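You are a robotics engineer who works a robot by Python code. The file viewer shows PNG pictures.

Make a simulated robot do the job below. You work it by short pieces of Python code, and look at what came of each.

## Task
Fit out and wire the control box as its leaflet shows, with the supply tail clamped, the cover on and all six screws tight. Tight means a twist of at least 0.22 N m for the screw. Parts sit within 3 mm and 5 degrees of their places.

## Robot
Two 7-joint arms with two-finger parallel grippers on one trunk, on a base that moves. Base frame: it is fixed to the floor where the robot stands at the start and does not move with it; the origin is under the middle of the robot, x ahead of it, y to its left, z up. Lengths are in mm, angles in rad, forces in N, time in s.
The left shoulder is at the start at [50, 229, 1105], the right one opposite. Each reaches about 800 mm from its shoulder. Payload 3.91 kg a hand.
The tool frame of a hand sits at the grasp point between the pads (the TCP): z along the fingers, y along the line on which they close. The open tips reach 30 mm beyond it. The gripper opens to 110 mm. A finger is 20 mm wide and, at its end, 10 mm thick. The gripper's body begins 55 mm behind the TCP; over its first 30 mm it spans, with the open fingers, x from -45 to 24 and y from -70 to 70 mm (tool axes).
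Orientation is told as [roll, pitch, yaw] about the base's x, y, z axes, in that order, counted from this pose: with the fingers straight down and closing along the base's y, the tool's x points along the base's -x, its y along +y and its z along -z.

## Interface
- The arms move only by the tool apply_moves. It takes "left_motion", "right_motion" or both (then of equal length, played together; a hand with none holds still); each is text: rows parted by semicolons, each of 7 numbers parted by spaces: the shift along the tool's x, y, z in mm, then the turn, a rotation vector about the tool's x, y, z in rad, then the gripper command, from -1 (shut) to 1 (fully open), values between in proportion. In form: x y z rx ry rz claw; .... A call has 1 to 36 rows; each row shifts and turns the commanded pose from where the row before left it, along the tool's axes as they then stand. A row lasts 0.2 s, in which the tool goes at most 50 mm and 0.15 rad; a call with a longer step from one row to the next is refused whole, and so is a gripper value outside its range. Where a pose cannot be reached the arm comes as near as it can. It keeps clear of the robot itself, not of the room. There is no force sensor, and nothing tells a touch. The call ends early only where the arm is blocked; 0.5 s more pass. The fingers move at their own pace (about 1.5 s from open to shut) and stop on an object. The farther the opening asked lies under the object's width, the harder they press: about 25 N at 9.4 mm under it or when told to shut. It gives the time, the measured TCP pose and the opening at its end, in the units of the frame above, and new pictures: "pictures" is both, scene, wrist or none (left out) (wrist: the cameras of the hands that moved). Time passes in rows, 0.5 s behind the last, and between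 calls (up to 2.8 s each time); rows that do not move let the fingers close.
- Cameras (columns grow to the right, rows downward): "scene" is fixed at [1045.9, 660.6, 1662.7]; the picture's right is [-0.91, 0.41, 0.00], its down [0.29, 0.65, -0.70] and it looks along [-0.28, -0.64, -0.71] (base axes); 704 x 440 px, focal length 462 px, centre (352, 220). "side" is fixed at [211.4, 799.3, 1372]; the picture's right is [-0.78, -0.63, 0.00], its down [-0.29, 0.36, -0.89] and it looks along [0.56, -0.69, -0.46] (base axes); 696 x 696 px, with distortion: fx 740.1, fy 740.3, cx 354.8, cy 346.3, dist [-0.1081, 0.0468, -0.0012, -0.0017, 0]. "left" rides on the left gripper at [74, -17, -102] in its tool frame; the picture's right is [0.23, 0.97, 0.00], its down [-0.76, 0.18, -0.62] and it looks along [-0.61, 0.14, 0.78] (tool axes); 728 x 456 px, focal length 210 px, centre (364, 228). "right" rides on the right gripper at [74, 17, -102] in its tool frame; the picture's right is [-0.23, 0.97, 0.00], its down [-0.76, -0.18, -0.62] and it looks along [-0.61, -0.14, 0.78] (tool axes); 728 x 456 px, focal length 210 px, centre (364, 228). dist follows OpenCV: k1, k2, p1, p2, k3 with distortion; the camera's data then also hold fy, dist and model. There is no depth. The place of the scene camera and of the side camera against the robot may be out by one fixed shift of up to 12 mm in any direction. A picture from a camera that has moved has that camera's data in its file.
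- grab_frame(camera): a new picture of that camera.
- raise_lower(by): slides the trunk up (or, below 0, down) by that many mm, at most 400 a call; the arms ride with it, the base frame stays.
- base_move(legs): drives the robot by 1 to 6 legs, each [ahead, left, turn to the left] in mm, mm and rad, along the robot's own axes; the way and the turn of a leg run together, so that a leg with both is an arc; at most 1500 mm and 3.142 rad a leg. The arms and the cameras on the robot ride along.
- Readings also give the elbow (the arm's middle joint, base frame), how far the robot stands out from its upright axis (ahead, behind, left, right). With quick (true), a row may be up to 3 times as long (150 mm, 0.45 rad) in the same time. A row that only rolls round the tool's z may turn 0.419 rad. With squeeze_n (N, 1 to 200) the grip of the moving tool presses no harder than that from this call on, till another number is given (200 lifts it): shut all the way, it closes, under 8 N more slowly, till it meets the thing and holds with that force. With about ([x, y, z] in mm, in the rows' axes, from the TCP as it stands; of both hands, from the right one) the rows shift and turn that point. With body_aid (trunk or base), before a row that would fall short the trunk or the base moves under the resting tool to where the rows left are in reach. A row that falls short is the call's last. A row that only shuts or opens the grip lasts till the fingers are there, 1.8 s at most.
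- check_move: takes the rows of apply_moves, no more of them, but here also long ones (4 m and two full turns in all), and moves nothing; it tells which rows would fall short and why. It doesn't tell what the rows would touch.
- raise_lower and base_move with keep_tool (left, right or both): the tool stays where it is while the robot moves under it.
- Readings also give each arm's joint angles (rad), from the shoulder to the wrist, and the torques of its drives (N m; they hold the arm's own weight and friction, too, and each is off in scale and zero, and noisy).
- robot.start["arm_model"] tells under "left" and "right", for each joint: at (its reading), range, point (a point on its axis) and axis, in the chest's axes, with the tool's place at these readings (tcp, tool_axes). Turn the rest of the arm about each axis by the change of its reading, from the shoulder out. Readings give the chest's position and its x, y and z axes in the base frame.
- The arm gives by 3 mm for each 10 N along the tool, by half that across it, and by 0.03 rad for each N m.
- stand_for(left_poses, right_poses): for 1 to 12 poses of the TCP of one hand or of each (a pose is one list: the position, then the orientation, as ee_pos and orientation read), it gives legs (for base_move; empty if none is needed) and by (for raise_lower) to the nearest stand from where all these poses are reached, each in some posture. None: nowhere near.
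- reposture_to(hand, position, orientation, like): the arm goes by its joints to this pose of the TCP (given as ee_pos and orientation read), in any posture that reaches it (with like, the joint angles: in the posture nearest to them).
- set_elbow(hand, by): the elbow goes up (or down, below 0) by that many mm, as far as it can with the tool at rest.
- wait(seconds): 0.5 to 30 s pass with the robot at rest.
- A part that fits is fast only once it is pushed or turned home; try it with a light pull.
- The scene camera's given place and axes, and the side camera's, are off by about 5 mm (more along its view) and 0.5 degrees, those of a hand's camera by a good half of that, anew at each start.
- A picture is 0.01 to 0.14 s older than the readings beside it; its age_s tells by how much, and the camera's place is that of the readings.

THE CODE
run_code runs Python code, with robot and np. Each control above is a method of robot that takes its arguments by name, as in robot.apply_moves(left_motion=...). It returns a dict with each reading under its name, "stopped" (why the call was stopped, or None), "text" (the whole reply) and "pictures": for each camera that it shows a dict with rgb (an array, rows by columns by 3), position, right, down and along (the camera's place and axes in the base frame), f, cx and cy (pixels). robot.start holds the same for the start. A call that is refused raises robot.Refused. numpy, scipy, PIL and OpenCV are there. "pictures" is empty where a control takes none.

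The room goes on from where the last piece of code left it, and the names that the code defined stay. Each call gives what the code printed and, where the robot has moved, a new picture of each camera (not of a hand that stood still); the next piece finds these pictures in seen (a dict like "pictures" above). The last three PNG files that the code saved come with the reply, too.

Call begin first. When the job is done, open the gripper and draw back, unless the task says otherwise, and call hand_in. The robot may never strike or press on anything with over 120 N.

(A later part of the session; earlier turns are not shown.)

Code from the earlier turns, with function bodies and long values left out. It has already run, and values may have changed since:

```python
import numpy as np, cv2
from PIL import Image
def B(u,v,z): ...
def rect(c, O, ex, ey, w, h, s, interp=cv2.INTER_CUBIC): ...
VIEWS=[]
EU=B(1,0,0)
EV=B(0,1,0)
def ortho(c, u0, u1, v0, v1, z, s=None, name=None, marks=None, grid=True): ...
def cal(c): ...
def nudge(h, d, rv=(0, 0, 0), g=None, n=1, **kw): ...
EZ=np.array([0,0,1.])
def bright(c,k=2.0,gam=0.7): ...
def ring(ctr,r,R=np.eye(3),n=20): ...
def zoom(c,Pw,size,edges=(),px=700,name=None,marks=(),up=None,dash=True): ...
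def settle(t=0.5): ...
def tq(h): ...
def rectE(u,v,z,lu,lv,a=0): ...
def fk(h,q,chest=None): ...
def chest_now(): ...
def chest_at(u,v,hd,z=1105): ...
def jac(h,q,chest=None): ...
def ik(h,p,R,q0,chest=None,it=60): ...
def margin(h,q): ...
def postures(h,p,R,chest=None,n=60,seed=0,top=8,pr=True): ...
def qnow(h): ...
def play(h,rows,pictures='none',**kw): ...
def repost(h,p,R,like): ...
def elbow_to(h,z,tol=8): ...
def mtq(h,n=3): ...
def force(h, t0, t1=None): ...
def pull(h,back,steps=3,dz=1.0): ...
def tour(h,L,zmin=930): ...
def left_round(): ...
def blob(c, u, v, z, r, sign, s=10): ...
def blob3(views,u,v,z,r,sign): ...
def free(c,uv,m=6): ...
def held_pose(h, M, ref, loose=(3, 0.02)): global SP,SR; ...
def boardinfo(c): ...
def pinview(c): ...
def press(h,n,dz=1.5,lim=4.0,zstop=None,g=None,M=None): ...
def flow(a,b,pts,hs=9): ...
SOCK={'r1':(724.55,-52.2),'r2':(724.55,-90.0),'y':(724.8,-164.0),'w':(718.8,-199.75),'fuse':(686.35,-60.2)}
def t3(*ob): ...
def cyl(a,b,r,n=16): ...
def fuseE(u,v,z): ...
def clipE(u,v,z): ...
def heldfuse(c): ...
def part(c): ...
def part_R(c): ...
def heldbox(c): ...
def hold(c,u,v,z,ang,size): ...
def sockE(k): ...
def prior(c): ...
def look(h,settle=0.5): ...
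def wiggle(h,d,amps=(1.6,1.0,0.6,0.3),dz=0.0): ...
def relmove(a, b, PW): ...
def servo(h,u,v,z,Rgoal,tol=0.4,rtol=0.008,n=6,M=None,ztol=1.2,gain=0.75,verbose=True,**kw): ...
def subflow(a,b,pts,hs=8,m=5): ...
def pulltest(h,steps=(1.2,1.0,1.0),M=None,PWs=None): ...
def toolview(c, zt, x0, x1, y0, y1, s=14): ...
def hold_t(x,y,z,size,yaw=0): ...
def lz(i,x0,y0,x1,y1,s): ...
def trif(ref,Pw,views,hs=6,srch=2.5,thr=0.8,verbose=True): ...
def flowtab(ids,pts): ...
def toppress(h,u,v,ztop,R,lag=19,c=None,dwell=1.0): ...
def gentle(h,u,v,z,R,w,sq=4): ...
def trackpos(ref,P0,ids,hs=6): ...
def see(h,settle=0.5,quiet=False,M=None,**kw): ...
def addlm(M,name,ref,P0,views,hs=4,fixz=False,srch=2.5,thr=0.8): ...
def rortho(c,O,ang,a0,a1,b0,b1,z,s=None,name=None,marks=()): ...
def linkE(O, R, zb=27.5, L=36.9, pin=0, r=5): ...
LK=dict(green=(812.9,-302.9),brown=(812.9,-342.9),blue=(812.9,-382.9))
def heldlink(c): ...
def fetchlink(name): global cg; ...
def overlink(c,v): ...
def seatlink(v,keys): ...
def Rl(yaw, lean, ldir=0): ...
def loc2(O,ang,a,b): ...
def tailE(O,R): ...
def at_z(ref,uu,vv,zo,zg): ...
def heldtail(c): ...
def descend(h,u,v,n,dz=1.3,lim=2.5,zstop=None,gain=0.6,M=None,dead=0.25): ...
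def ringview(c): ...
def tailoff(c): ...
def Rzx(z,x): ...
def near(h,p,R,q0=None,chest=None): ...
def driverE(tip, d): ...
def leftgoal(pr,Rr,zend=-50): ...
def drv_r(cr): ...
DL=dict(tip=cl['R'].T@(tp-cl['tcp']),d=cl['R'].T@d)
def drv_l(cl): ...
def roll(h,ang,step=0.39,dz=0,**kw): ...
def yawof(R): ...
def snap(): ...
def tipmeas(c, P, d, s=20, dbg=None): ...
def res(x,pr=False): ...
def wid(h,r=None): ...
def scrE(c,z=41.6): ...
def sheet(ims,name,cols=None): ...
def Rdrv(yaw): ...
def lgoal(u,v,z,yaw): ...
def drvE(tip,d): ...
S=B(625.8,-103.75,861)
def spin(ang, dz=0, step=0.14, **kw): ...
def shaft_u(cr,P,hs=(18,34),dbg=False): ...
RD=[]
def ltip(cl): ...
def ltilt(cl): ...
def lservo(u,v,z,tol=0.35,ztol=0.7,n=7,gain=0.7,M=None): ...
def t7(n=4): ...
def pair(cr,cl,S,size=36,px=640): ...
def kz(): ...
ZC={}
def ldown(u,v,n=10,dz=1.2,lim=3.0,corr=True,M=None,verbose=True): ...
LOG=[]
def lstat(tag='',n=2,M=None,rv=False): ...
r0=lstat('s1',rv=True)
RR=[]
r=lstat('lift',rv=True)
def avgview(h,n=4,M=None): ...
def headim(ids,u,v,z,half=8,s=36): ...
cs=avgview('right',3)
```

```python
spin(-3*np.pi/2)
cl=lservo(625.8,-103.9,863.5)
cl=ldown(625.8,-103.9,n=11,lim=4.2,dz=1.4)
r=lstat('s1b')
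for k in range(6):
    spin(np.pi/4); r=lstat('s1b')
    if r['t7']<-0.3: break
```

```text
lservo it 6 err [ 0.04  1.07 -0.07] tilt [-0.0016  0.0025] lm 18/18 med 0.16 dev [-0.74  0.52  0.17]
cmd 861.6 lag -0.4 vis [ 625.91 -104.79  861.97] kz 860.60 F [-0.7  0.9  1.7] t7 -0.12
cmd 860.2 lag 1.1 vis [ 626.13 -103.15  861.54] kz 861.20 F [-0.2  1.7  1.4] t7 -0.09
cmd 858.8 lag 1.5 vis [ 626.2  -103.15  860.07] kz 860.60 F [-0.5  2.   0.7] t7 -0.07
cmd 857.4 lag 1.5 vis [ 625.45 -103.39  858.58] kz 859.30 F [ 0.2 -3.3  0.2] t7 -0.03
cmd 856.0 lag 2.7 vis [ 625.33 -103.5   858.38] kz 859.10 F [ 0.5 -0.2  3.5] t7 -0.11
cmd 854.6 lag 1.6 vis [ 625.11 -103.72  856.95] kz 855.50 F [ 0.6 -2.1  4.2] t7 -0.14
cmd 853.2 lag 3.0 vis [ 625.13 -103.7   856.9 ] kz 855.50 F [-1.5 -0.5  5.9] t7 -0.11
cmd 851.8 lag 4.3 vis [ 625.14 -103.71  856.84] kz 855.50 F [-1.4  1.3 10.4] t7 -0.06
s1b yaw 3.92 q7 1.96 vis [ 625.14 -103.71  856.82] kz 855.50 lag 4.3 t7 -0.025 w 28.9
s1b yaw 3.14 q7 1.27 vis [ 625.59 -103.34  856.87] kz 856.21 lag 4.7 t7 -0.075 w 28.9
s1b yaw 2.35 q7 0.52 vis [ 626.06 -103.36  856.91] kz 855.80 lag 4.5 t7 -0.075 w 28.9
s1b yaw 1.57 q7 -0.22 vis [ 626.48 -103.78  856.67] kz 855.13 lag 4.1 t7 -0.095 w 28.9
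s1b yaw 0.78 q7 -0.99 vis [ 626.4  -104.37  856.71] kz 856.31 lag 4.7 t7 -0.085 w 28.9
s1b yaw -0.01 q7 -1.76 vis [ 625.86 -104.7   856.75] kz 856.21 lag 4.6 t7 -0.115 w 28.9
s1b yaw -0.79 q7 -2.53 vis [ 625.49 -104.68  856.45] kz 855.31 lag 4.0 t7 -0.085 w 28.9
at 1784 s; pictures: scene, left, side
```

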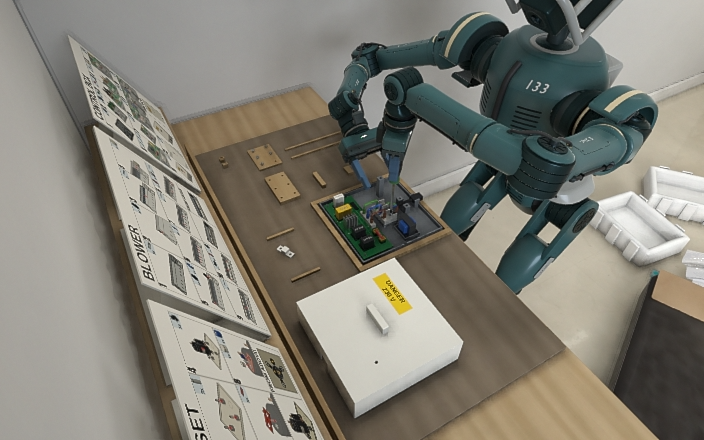

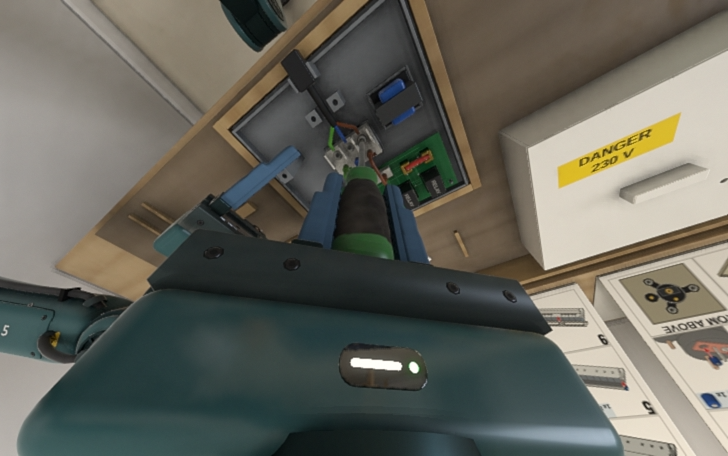

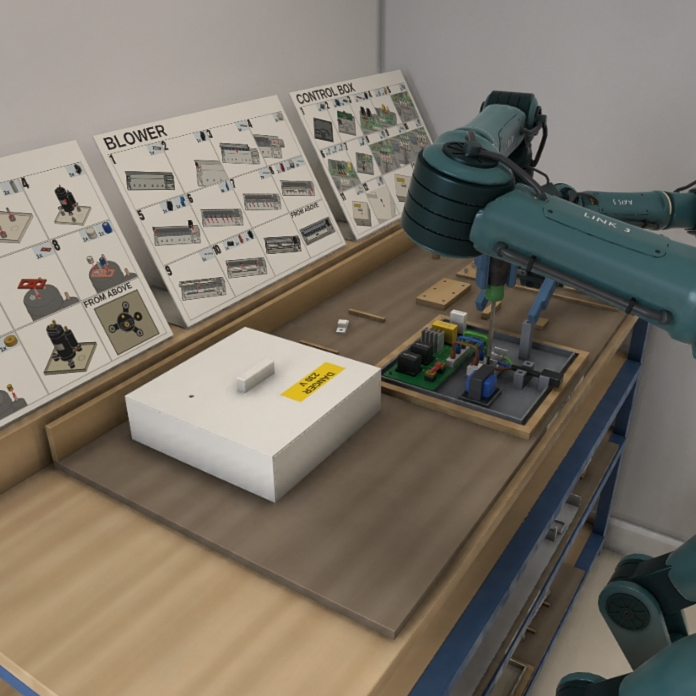

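```python
DLV=np.array([-0.25,-0.6,156.0]); DL['tip']=np.array([-0.3,-1.2,156.0])
AXD=DL['tip']+np.array([0,0,190.]); AXD/=np.linalg.norm(AXD)
def ldown(u,v,n=12,dz=1.3,lim=4.0,M=None,verbose=False):
    cl=see('left',quiet=True,M=M); ZC['cmd']=ltip(cl)[2]; ZC['t0']=tq('left').copy(); zs=[]
    for i in range(n):
        t=ltip(cl); lag=t[2]-ZC['cmd']
        e=np.array([u,v])-t[:2]
        dd=np.where(abs(e)>0.4,np.clip(e*0.5,-0.6,0.6),0) if lag<1.0 else np.zeros(2)
        nudge('left',(dd[0],dd[1],-dz)); ZC['cmd']-=dz
        cl=see('left',quiet=True,M=M); t=ltip(cl); lag=t[2]-ZC['cmd']; zs.append(round(t[2],1))
        if verbose: print('cmd %.1f lag %.1f'%(ZC['cmd'],lag),'vis',np.round(t,2),'F',np.round(force('left',ZC['t0'])[:3],1))
        if lag>lim: break
    print('down',zs,'at',np.round(t,2),'lag %.1f'%lag,'F',np.round(force('left',ZC['t0'])[:3],1))
    return cl
def lstat(tag='',n=2,M=None,rv=False,pr=True):
    cl=see('left',quiet=True,M=M); t=ltip(cl); a=[tq('left').copy()]
    for i in range(n-1):
        settle(0.5); a.append(tq('left').copy())
    a=np.mean(a,0); yw=yawof(cl['R']); q7=qnow('left')[6]
    if q7>0 and yw<-1: yw+=2*np.pi
    rec=dict(tag=tag,id=cl['id'],yaw=yw,t=t,t7=a[6],q7=q7,cmd=ZC['cmd'],w=wid('left'),lag=t[2]-ZC['cmd'])
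    if rv: rec['rid']=see('right',quiet=True,M=M)['id']
    LOG.append(rec)
    if pr: print(tag,'yaw %.2f q7 %.2f'%(yw,q7),'vis',np.round(t,2),'lag %.1f'%rec['lag'],'t7 %.3f'%a[6],'w',rec['w'])
    return rec
def lift_out(clear=5.5,M=None):
    r=lstat('pre',n=1,M=M,pr=False)
    nudge('left',(0,0,max(r['lag'],0)+clear),n=4)
    return r
def rewind(u,v,ang=3*np.pi/2,M=None,lim=4.5):
    r=lift_out(6.5,M)
    spin(-ang)
    lservo(u,v,r['t'][2]+5.0,tol=0.55,ztol=1.0,n=5,gain=0.6,M=M)
    return ldown(u,v,lim=lim,M=M)
def drive(tag,nsteps=12,step=np.pi/8,thr=-0.19,M=None):
    out=[]
    for k in range(nsteps):
        spin(step,dz=0.8*step/(2*np.pi)); ZC['cmd']-=0.8*step/(2*np.pi)
        r=lstat(tag,M=M,pr=False); out.append(r)
        if r['t7']<thr:
            r2=lstat(tag,n=4,M=M,pr=False); r['t7']=(r['t7']+2*r2['t7'])/3
            if r['t7']<thr+0.02: break
    print(tag,'yaw',[round(r['yaw'],2) for r in out]);print('   z',[round(r['t'][2],2) for r in out]);print('   t7',[round(r['t7'],2) for r in out],'lag %.1f'%out[-1]['lag'],'uv',np.round(np.mean([r['t'] for r in out],0)[:2],2))
    return out[-1]['t7']<thr+0.02
np.set_printoptions(legacy='1.25')
for s in range(2):
    rewind(625.8,-103.9)
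    if drive('s1'): print('torque rises'); break
```

```text
lservo it 1 err [ 0.22 -0.08 -0.93] tilt [ 0.002  -0.0015] lm 18/20 med 0.18 dev [-0.57 -0.22  0.01]
down [860.6, 860.1, 858.2, 857.0, 856.3, 856.4, 856.4, 856.4, 856.5] at [ 625.53 -103.99  856.46] lag 5.8 F [-1.6 -0.5 11.8]
s1 yaw [3.53, 3.14, 2.75, 2.36, 1.96, 1.57, 1.17, 0.78, 0.39, -0.0, -0.4, -0.79]
   z [856.47, 856.28, 856.23, 856.32, 856.14, 856.08, 856.15, 856.14, 855.76, 855.92, 856.08, 855.89]
   t7 [-0.12, -0.12, -0.05, -0.09, -0.08, -0.12, -0.06, -0.08, -0.05, -0.06, -0.04, -0.1] lag 5.8 uv [ 625.8  -104.06]
lservo it 3 err [-0.09 -0.53  0.38] tilt [ 0.0013 -0.0001] lm 20/20 med 0.15 dev [-0.79  0.89  0.03]
down [859.7, 858.5, 857.1, 855.7, 855.8, 855.7, 855.7, 855.7] at [ 625.52 -103.91  855.7 ] lag 5.5 F [-0.  -0.8 10.3]
s1 yaw [3.53, 3.14, 2.74, 2.35, 1.96, 1.56, 1.18, 0.78, 0.39, -0.0, -0.4, -0.79]
   z [855.88, 855.8, 855.59, 855.66, 855.52, 855.49, 855.43, 855.42, 855.38, 855.34, 855.48, 855.39]
   t7 [-0.11, -0.09, -0.06, -0.11, -0.09, -0.09, -0.12, -0.06, -0.08, -0.06, -0.06, -0.06] lag 5.8 uv [ 625.73 -104.08]
at 1873 s; pictures: scene, side
```

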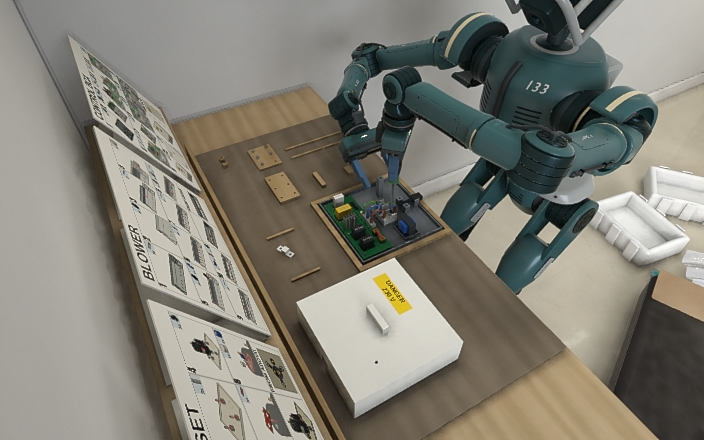

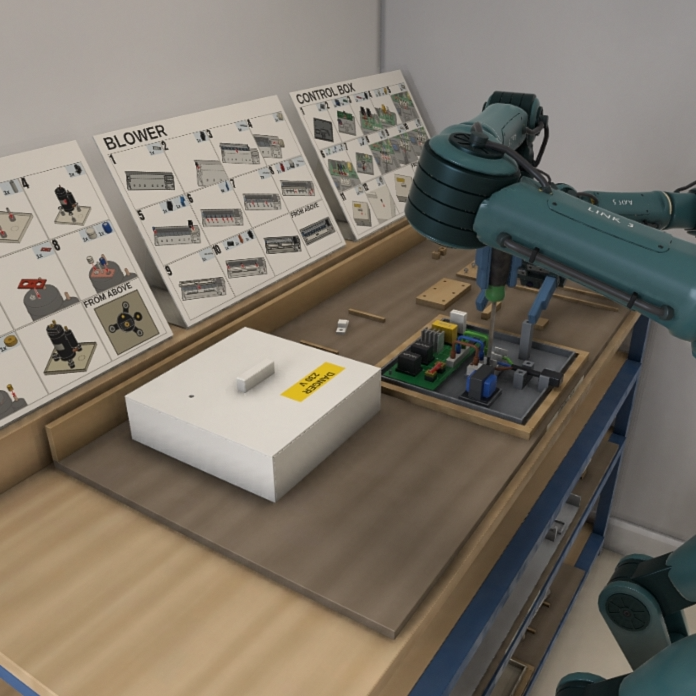

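```python
for s in range(2):
    rewind(625.8,-104.0)
    if drive('s1'): print('torque rises'); break
r=lstat('s1',n=4,rv=True)
sheet([zoom(bright(cal(r['rid']),1.5,0.85),S+[0,0,3],30,[],600,up=EZ),zoom(bright(cal(r['id']),1.5,0.85),S+[0,0,3],40,[],600)],'s.png',2)
```

```text
lservo it 2 err [-0.15  0.09 -0.42] tilt [-0.0003  0.0011] lm 17/18 med 0.15 dev [-1.23  0.4  -0.43]
down [859.6, 858.2, 856.7, 855.6, 855.2, 855.2, 855.2, 855.1] at [ 625.54 -103.81  855.06] lag 4.7 F [1.1 0.2 8.9]
s1 yaw [3.53, 3.13, 2.74, 2.35, 1.96, 1.57, 1.18, 0.78, 0.39, -0.0, -0.4, -0.79]
   z [855.27, 855.12, 855.05, 855.19, 854.96, 854.9, 854.9, 854.98, 854.75, 854.73, 854.73, 854.7]
   t7 [-0.06, -0.1, -0.08, -0.09, -0.08, -0.11, -0.08, -0.07, -0.08, -0.12, -0.02, -0.06] lag 4.9 uv [ 625.79 -104.05]
lservo it 2 err [0.11 0.18 0.11] tilt [-0.0009  0.0005] lm 17/18 med 0.17 dev [-0.5   0.33 -0.17]
down [858.4, 856.8, 855.4, 854.6, 854.6, 854.6, 854.4, 854.4] at [ 625.59 -103.81  854.43] lag 5.0 F [ 0.3  1.  12.4]
s1 yaw [3.53, 3.13, 2.75, 2.35, 1.96, 1.57, 1.17, 0.79, 0.39, -0.0]
   z [854.67, 854.47, 854.53, 854.63, 854.61, 854.57, 854.61, 854.48, 854.51, 854.35]
   t7 [-0.12, -0.08, -0.08, -0.09, -0.12, -0.16, -0.12, -0.18, -0.18, -0.21] lag 5.4 uv [ 625.92 -104.11]
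torque rises
s1 yaw -0.00 q7 -1.76 vis [ 625.54 -104.5   854.38] lag 5.5 t7 -0.183 w 29.2
at 1961 s; pictures: scene, left, side, s.png
```

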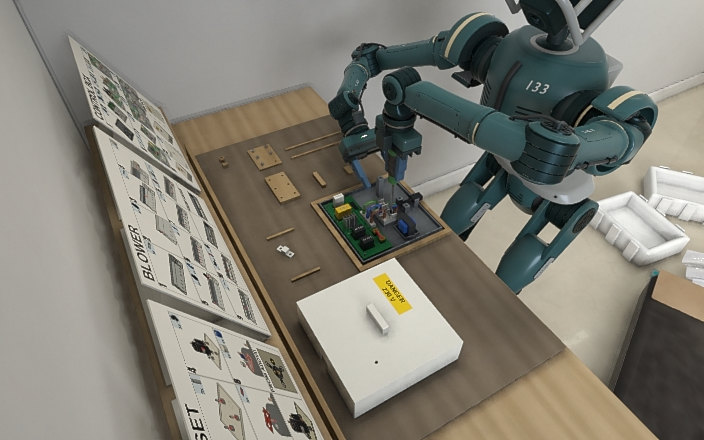

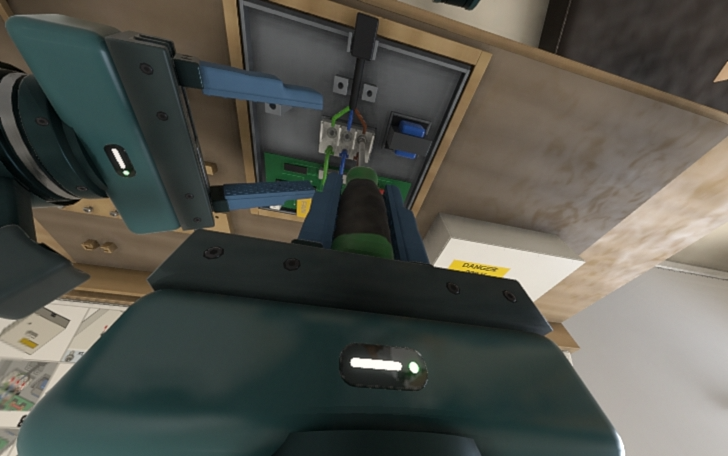

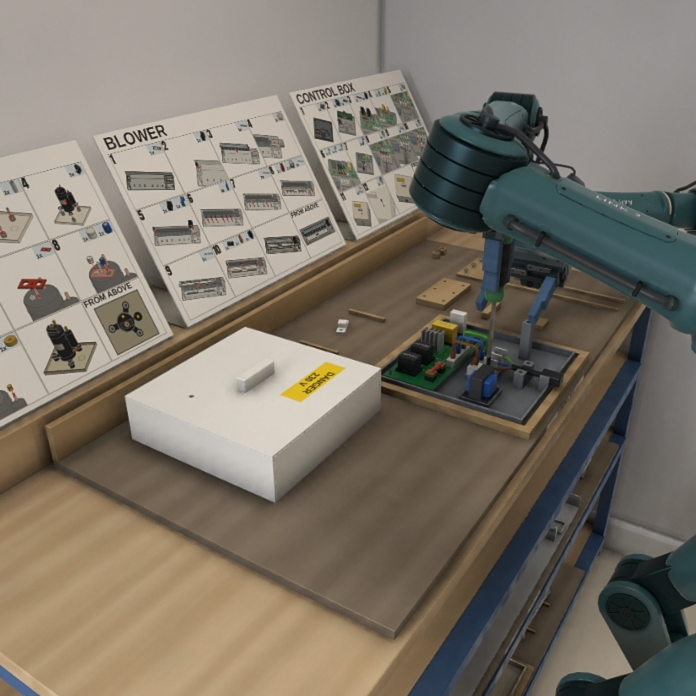

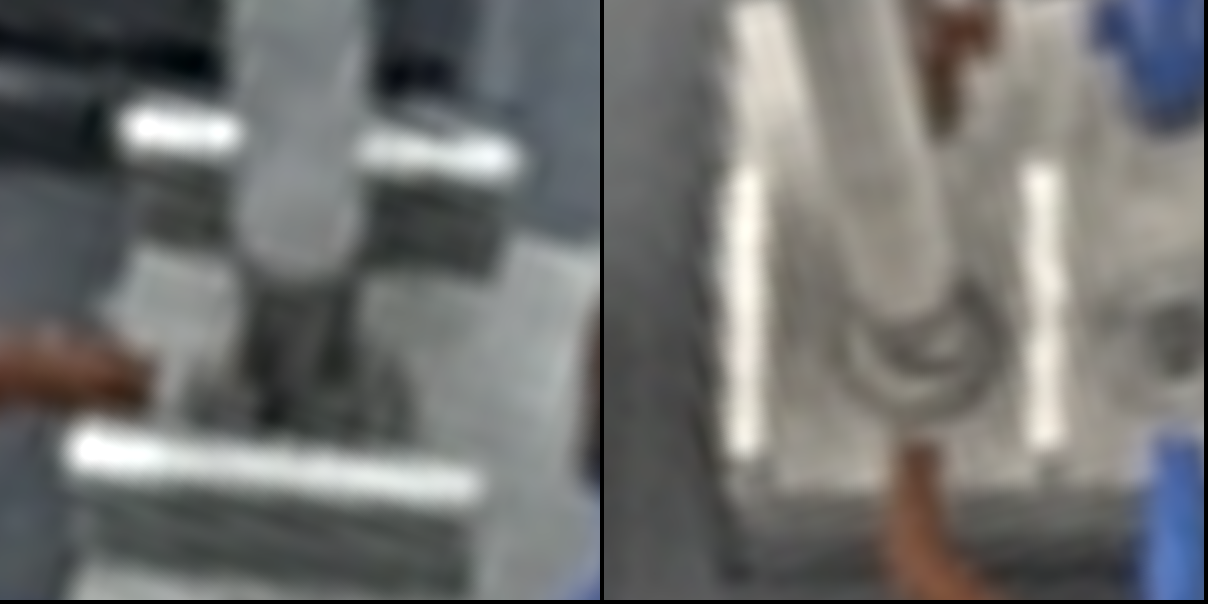

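```python
def hview(i):
    im=VIEWS[i]['rgb'][130:260,330:395].astype(np.float32)
    im=np.clip((im/255)**0.6*330,0,255).astype(np.uint8)
    return cv2.resize(im,None,fx=5,fy=5,interpolation=cv2.INTER_CUBIC)
nudge('left',(0,0,-2.5),n=2); ZC['cmd']-=2.5
RR=[lstat('s1',n=8)]
for k in range(2):
    spin(np.pi/8); RR.append(lstat('s1',n=8))
sheet([hview(i) for i in [LOG[13]['id'],LOG[-15]['id']]+[r['id'] for r in RR]],'s.png',5)
```

```text
s1 yaw -0.00 q7 -1.76 vis [ 625.6  -104.54  854.44] lag 8.0 t7 -0.200 w 29.2
s1 yaw -0.39 q7 -2.14 vis [ 625.59 -104.56  854.61] lag 8.2 t7 -0.251 w 29.2
s1 yaw -0.78 q7 -2.53 vis [ 625.49 -104.56  854.42] lag 8.0 t7 -0.271 w 29.2
at 1976 s; pictures: scene, left, side, s.png
```

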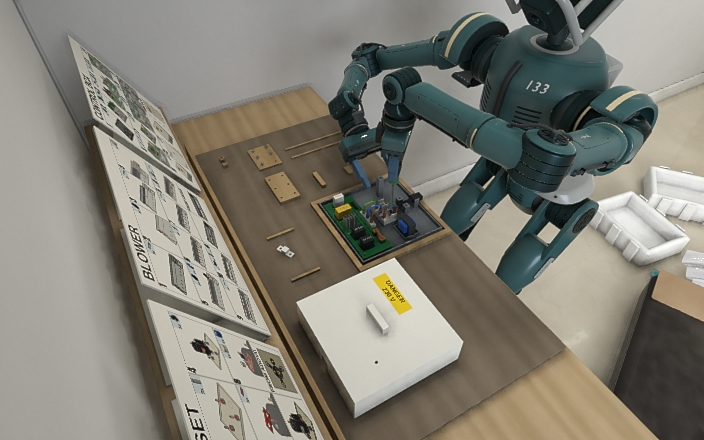

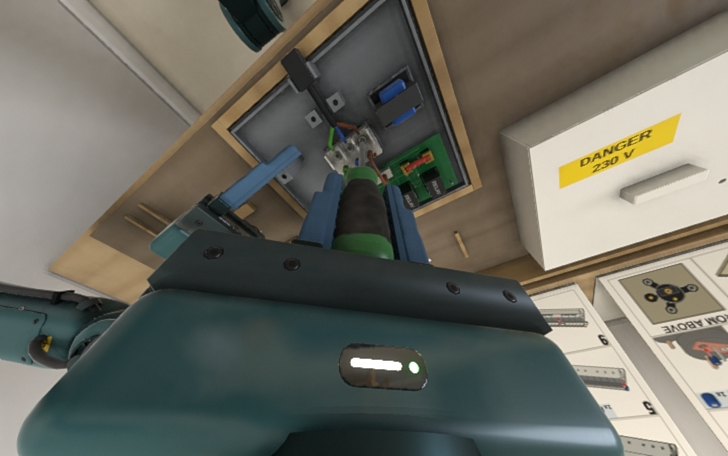

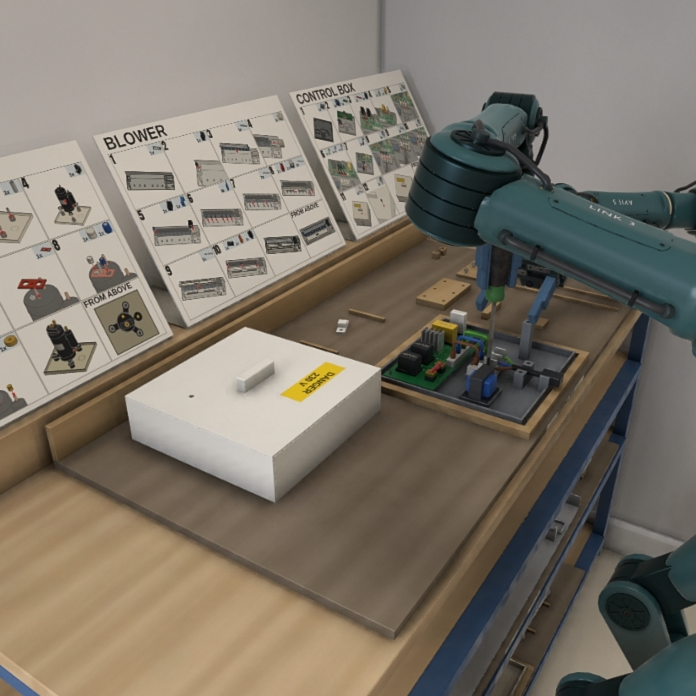

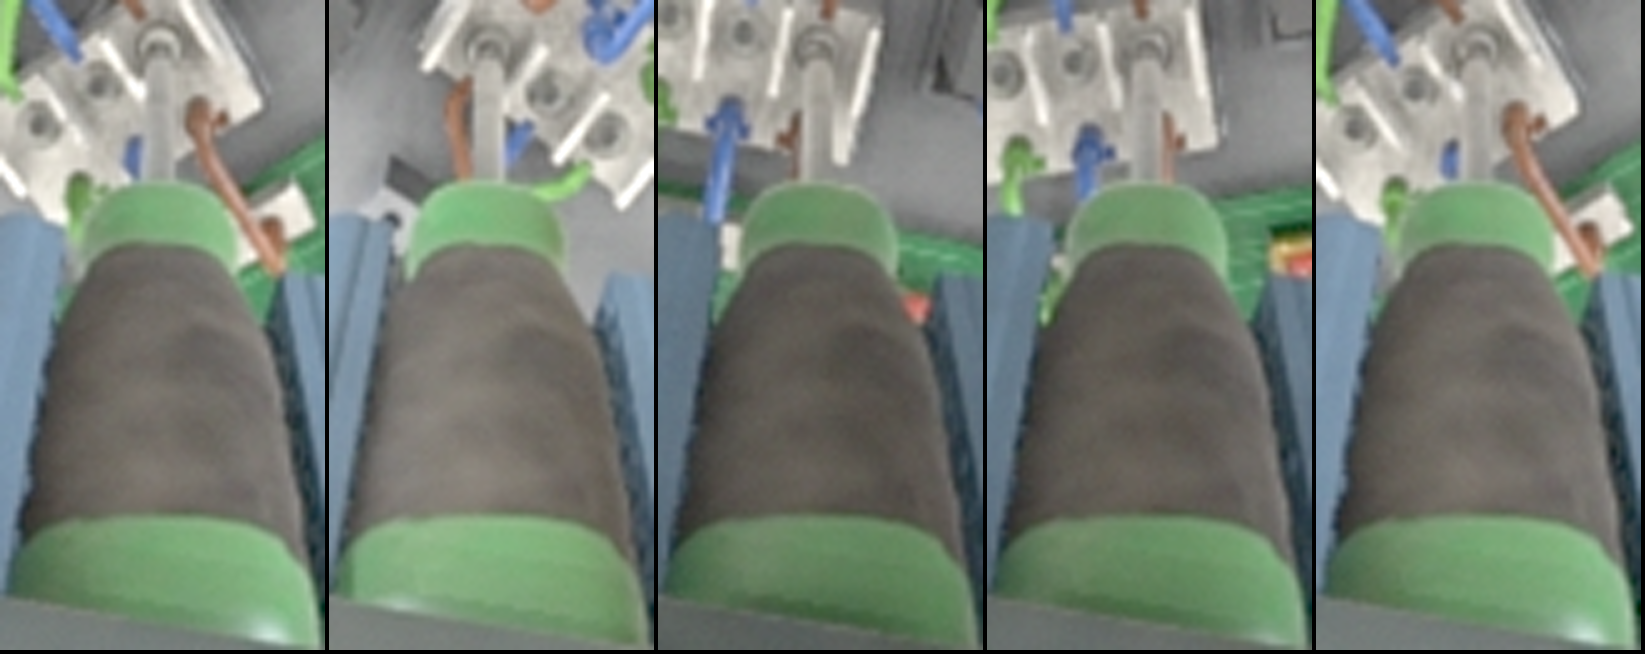

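```python
def tighten(tag,u,v,target=-0.37,ang=np.pi,M=None,maxn=8):
    rewind(u,v,ang=ang,M=M,lim=7.5)
    out=[lstat(tag,n=6,M=M)]
    for k in range(maxn):
        spin(np.pi/8); r=lstat(tag,n=8,M=M); out.append(r)
        if r['t7']<target or r['t'][2]>out[0]['t'][2]+0.8: break
    return out
def ldown(u,v,n=14,dz=1.3,lim=4.0,M=None,verbose=False,_f=ldown): return _f(u,v,n,dz,lim,M,verbose)
RR=tighten('s1',625.8,-104.05)
sheet([hview(r['id']) for r in RR][-6:],'s.png',6)
```

```text
lservo it 1 err [-0.13  0.06 -0.78] tilt [0.0013 0.0036] lm 22/22 med 0.12 dev [ 0.21  0.09 -0.13]
down [859.1, 857.7, 856.3, 856.0, 854.9, 854.6, 854.5, 854.5, 854.5, 854.4, 854.4] at [ 626.07 -103.61  854.42] lag 8.3 F [-0.1  0.4 17.4]
s1 yaw 2.35 q7 0.49 vis [ 626.07 -103.62  854.34] lag 8.2 t7 -0.100 w 29.2
s1 yaw 1.97 q7 0.13 vis [ 626.3  -103.87  854.27] lag 8.2 t7 -0.270 w 29.2
s1 yaw 1.58 q7 -0.24 vis [ 626.45 -104.45  854.05] lag 8.0 t7 -0.296 w 29.2
s1 yaw 1.21 q7 -0.59 vis [ 626.51 -104.86  854.01] lag 7.9 t7 -0.910 w 29.2
at 2014 s; pictures: scene, left, side, s.png
```

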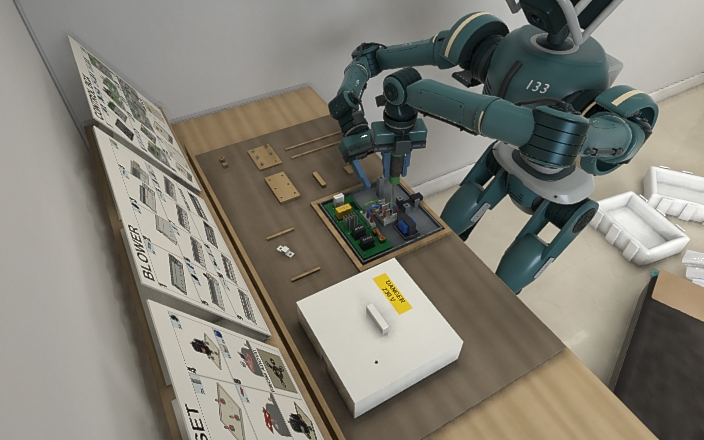

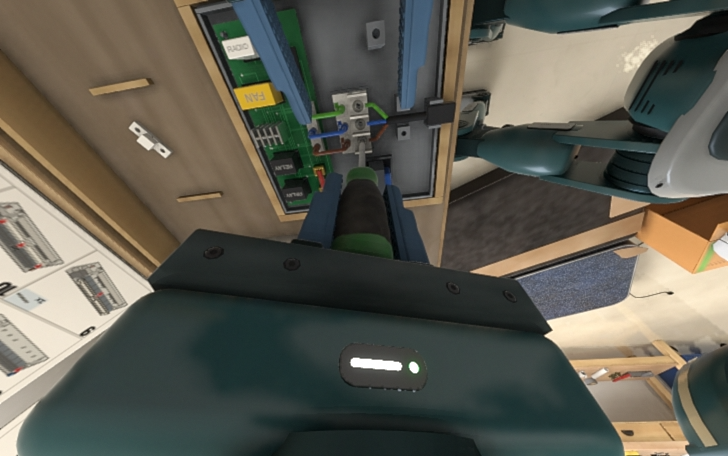

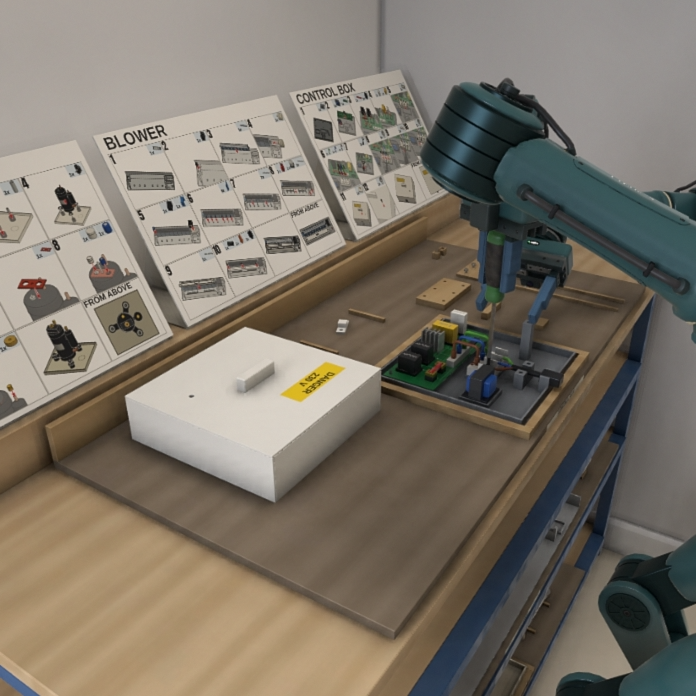

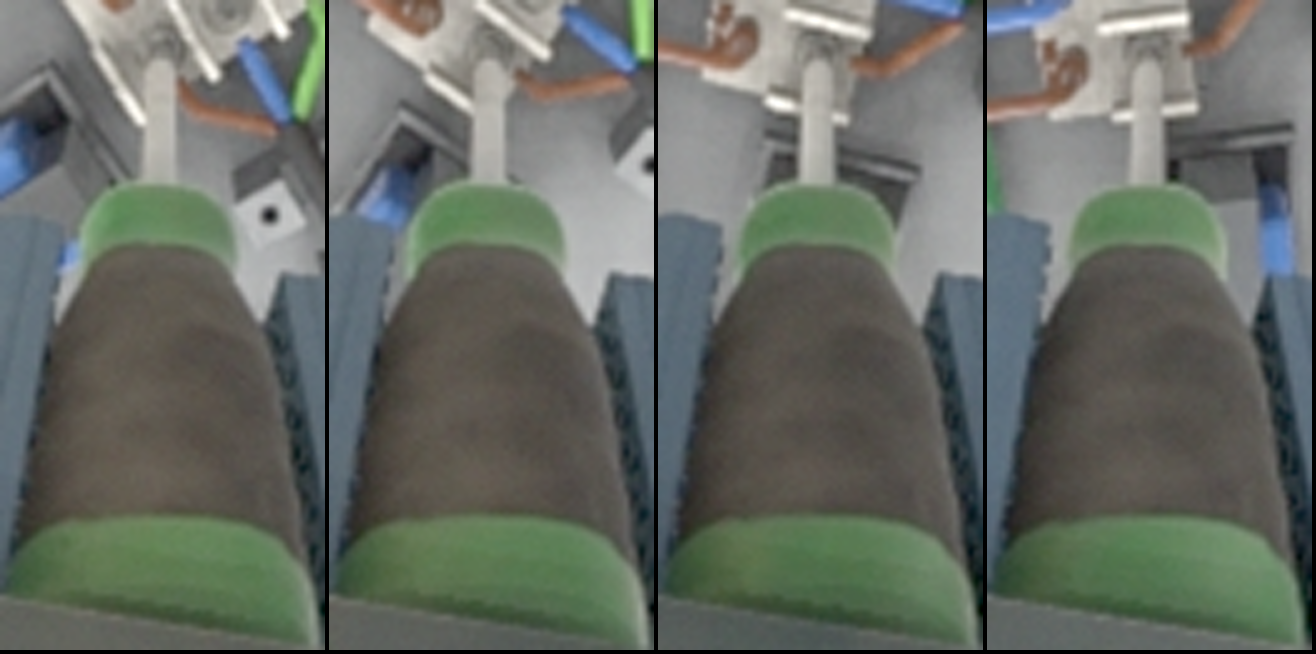

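```python
spin(-0.03); r=lstat('s1',n=4)
r=lift_out(3)
r=lstat('s1',n=4)
nudge('left',(0,0,20),n=3)
r=lstat('s1',n=2,rv=True)
cl=see('left'); cr=see('right')
sheet([ortho(bright(cal(k),1.3,0.85),525,665,-245,-0,846,s=4) for k in (RD[3][0]['id'],cl['id'])]+[zoom(bright(cal(k),1.5,0.85),B(625.8,-121.8,855),70,[],560,up=EZ) for k in (866,cr['id'])],'s.png',2)
```

```text
s1 yaw 1.22 q7 -0.59 vis [ 626.63 -104.67  854.  ] lag 7.9 t7 -0.502 w 29.2
s1 yaw 1.22 q7 -0.59 vis [ 626.84 -104.89  855.19] lag 9.1 t7 -0.650 w 29.2
s1 yaw 1.21 q7 -0.62 vis [ 626.67 -103.85  877.22] lag 31.1 t7 -0.045 w 29.2
view 1085 tcp [ 626.49 -103.95 1033.32] ori [0.0027 0.0003 1.206 ] w 29.2 lm 12/12 med 0.11 dev [-0.43  0.44  0.06]
view 1086 tcp [ 625.36 -175.5   935.81] ori [-0.0041  1.0669 -1.5716] w 69.3 lm 9/9 med 0.13 dev [-0.42  0.79  0.26]
at 2024 s; pictures: scene, left, side, s.png
```

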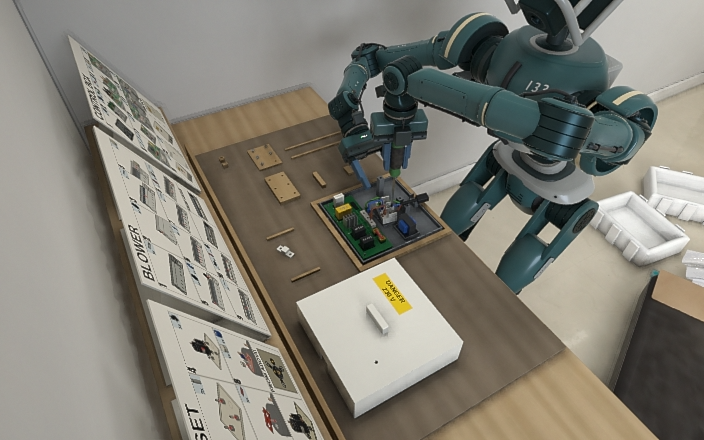

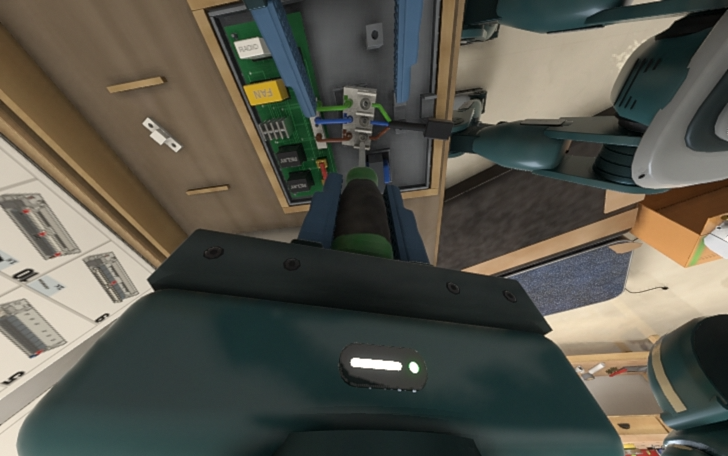

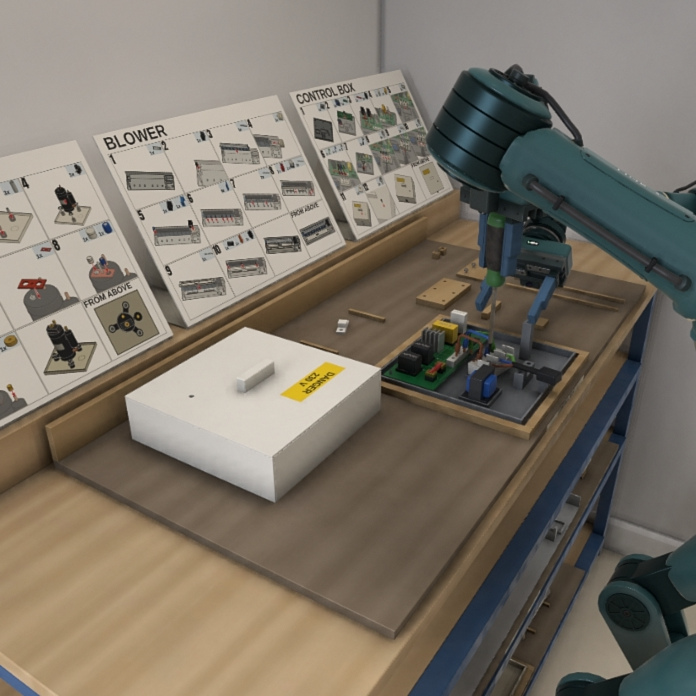

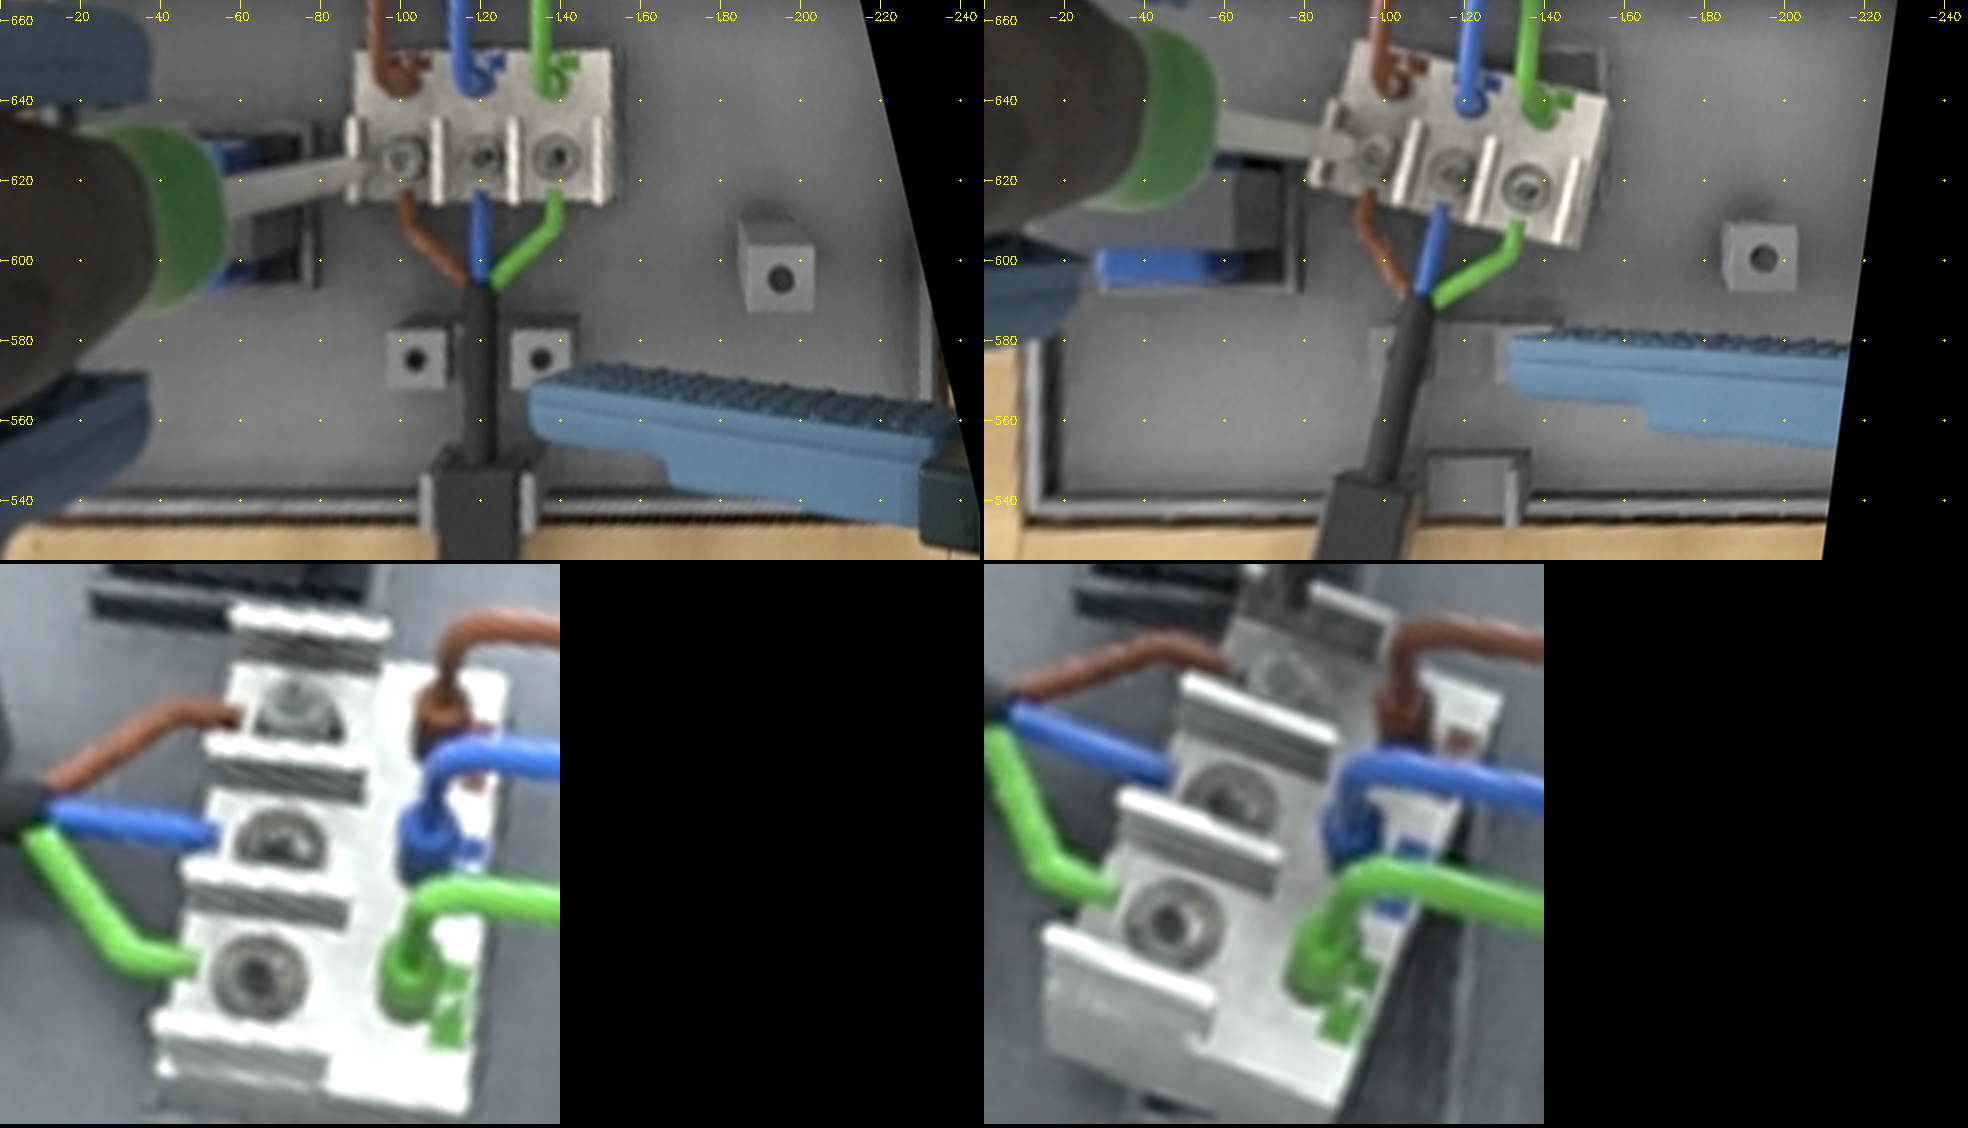

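```python
cs_=robot.grab_frame(camera='side')['pictures']['side']
print(cs_.keys())
sheet([zoom(bright(cal(cr['id']),1.3,0.85),B(625,-115,862),190,[],950,up=EZ),zoom(bright(cal(cl['id']),1.3,0.85),B(625,-115,862),190,[],950,up=EU)],'a.png',2)
im=cs_['rgb'][300:420,420:590]
Image.fromarray(cv2.resize(im,None,fx=9,fy=9,interpolation=cv2.INTER_CUBIC)).save('b.png')
print(LK, SOCK)
```

```text
dict_keys(['position', 'right', 'down', 'along', 'f', 'cx', 'cy', 'fy', 'dist', 'model', 'age_s', 'rgb'])
{'green': (812.9, -302.9), 'brown': (812.9, -342.9), 'blue': (812.9, -382.9)} {'r1': (724.55, -52.2), 'r2': (724.55, -90.0), 'y': (724.8, -164.0), 'w': (718.8, -199.75), 'fuse': (686.35, -60.2)}
at 2024 s; pictures: a.png, b.png
```

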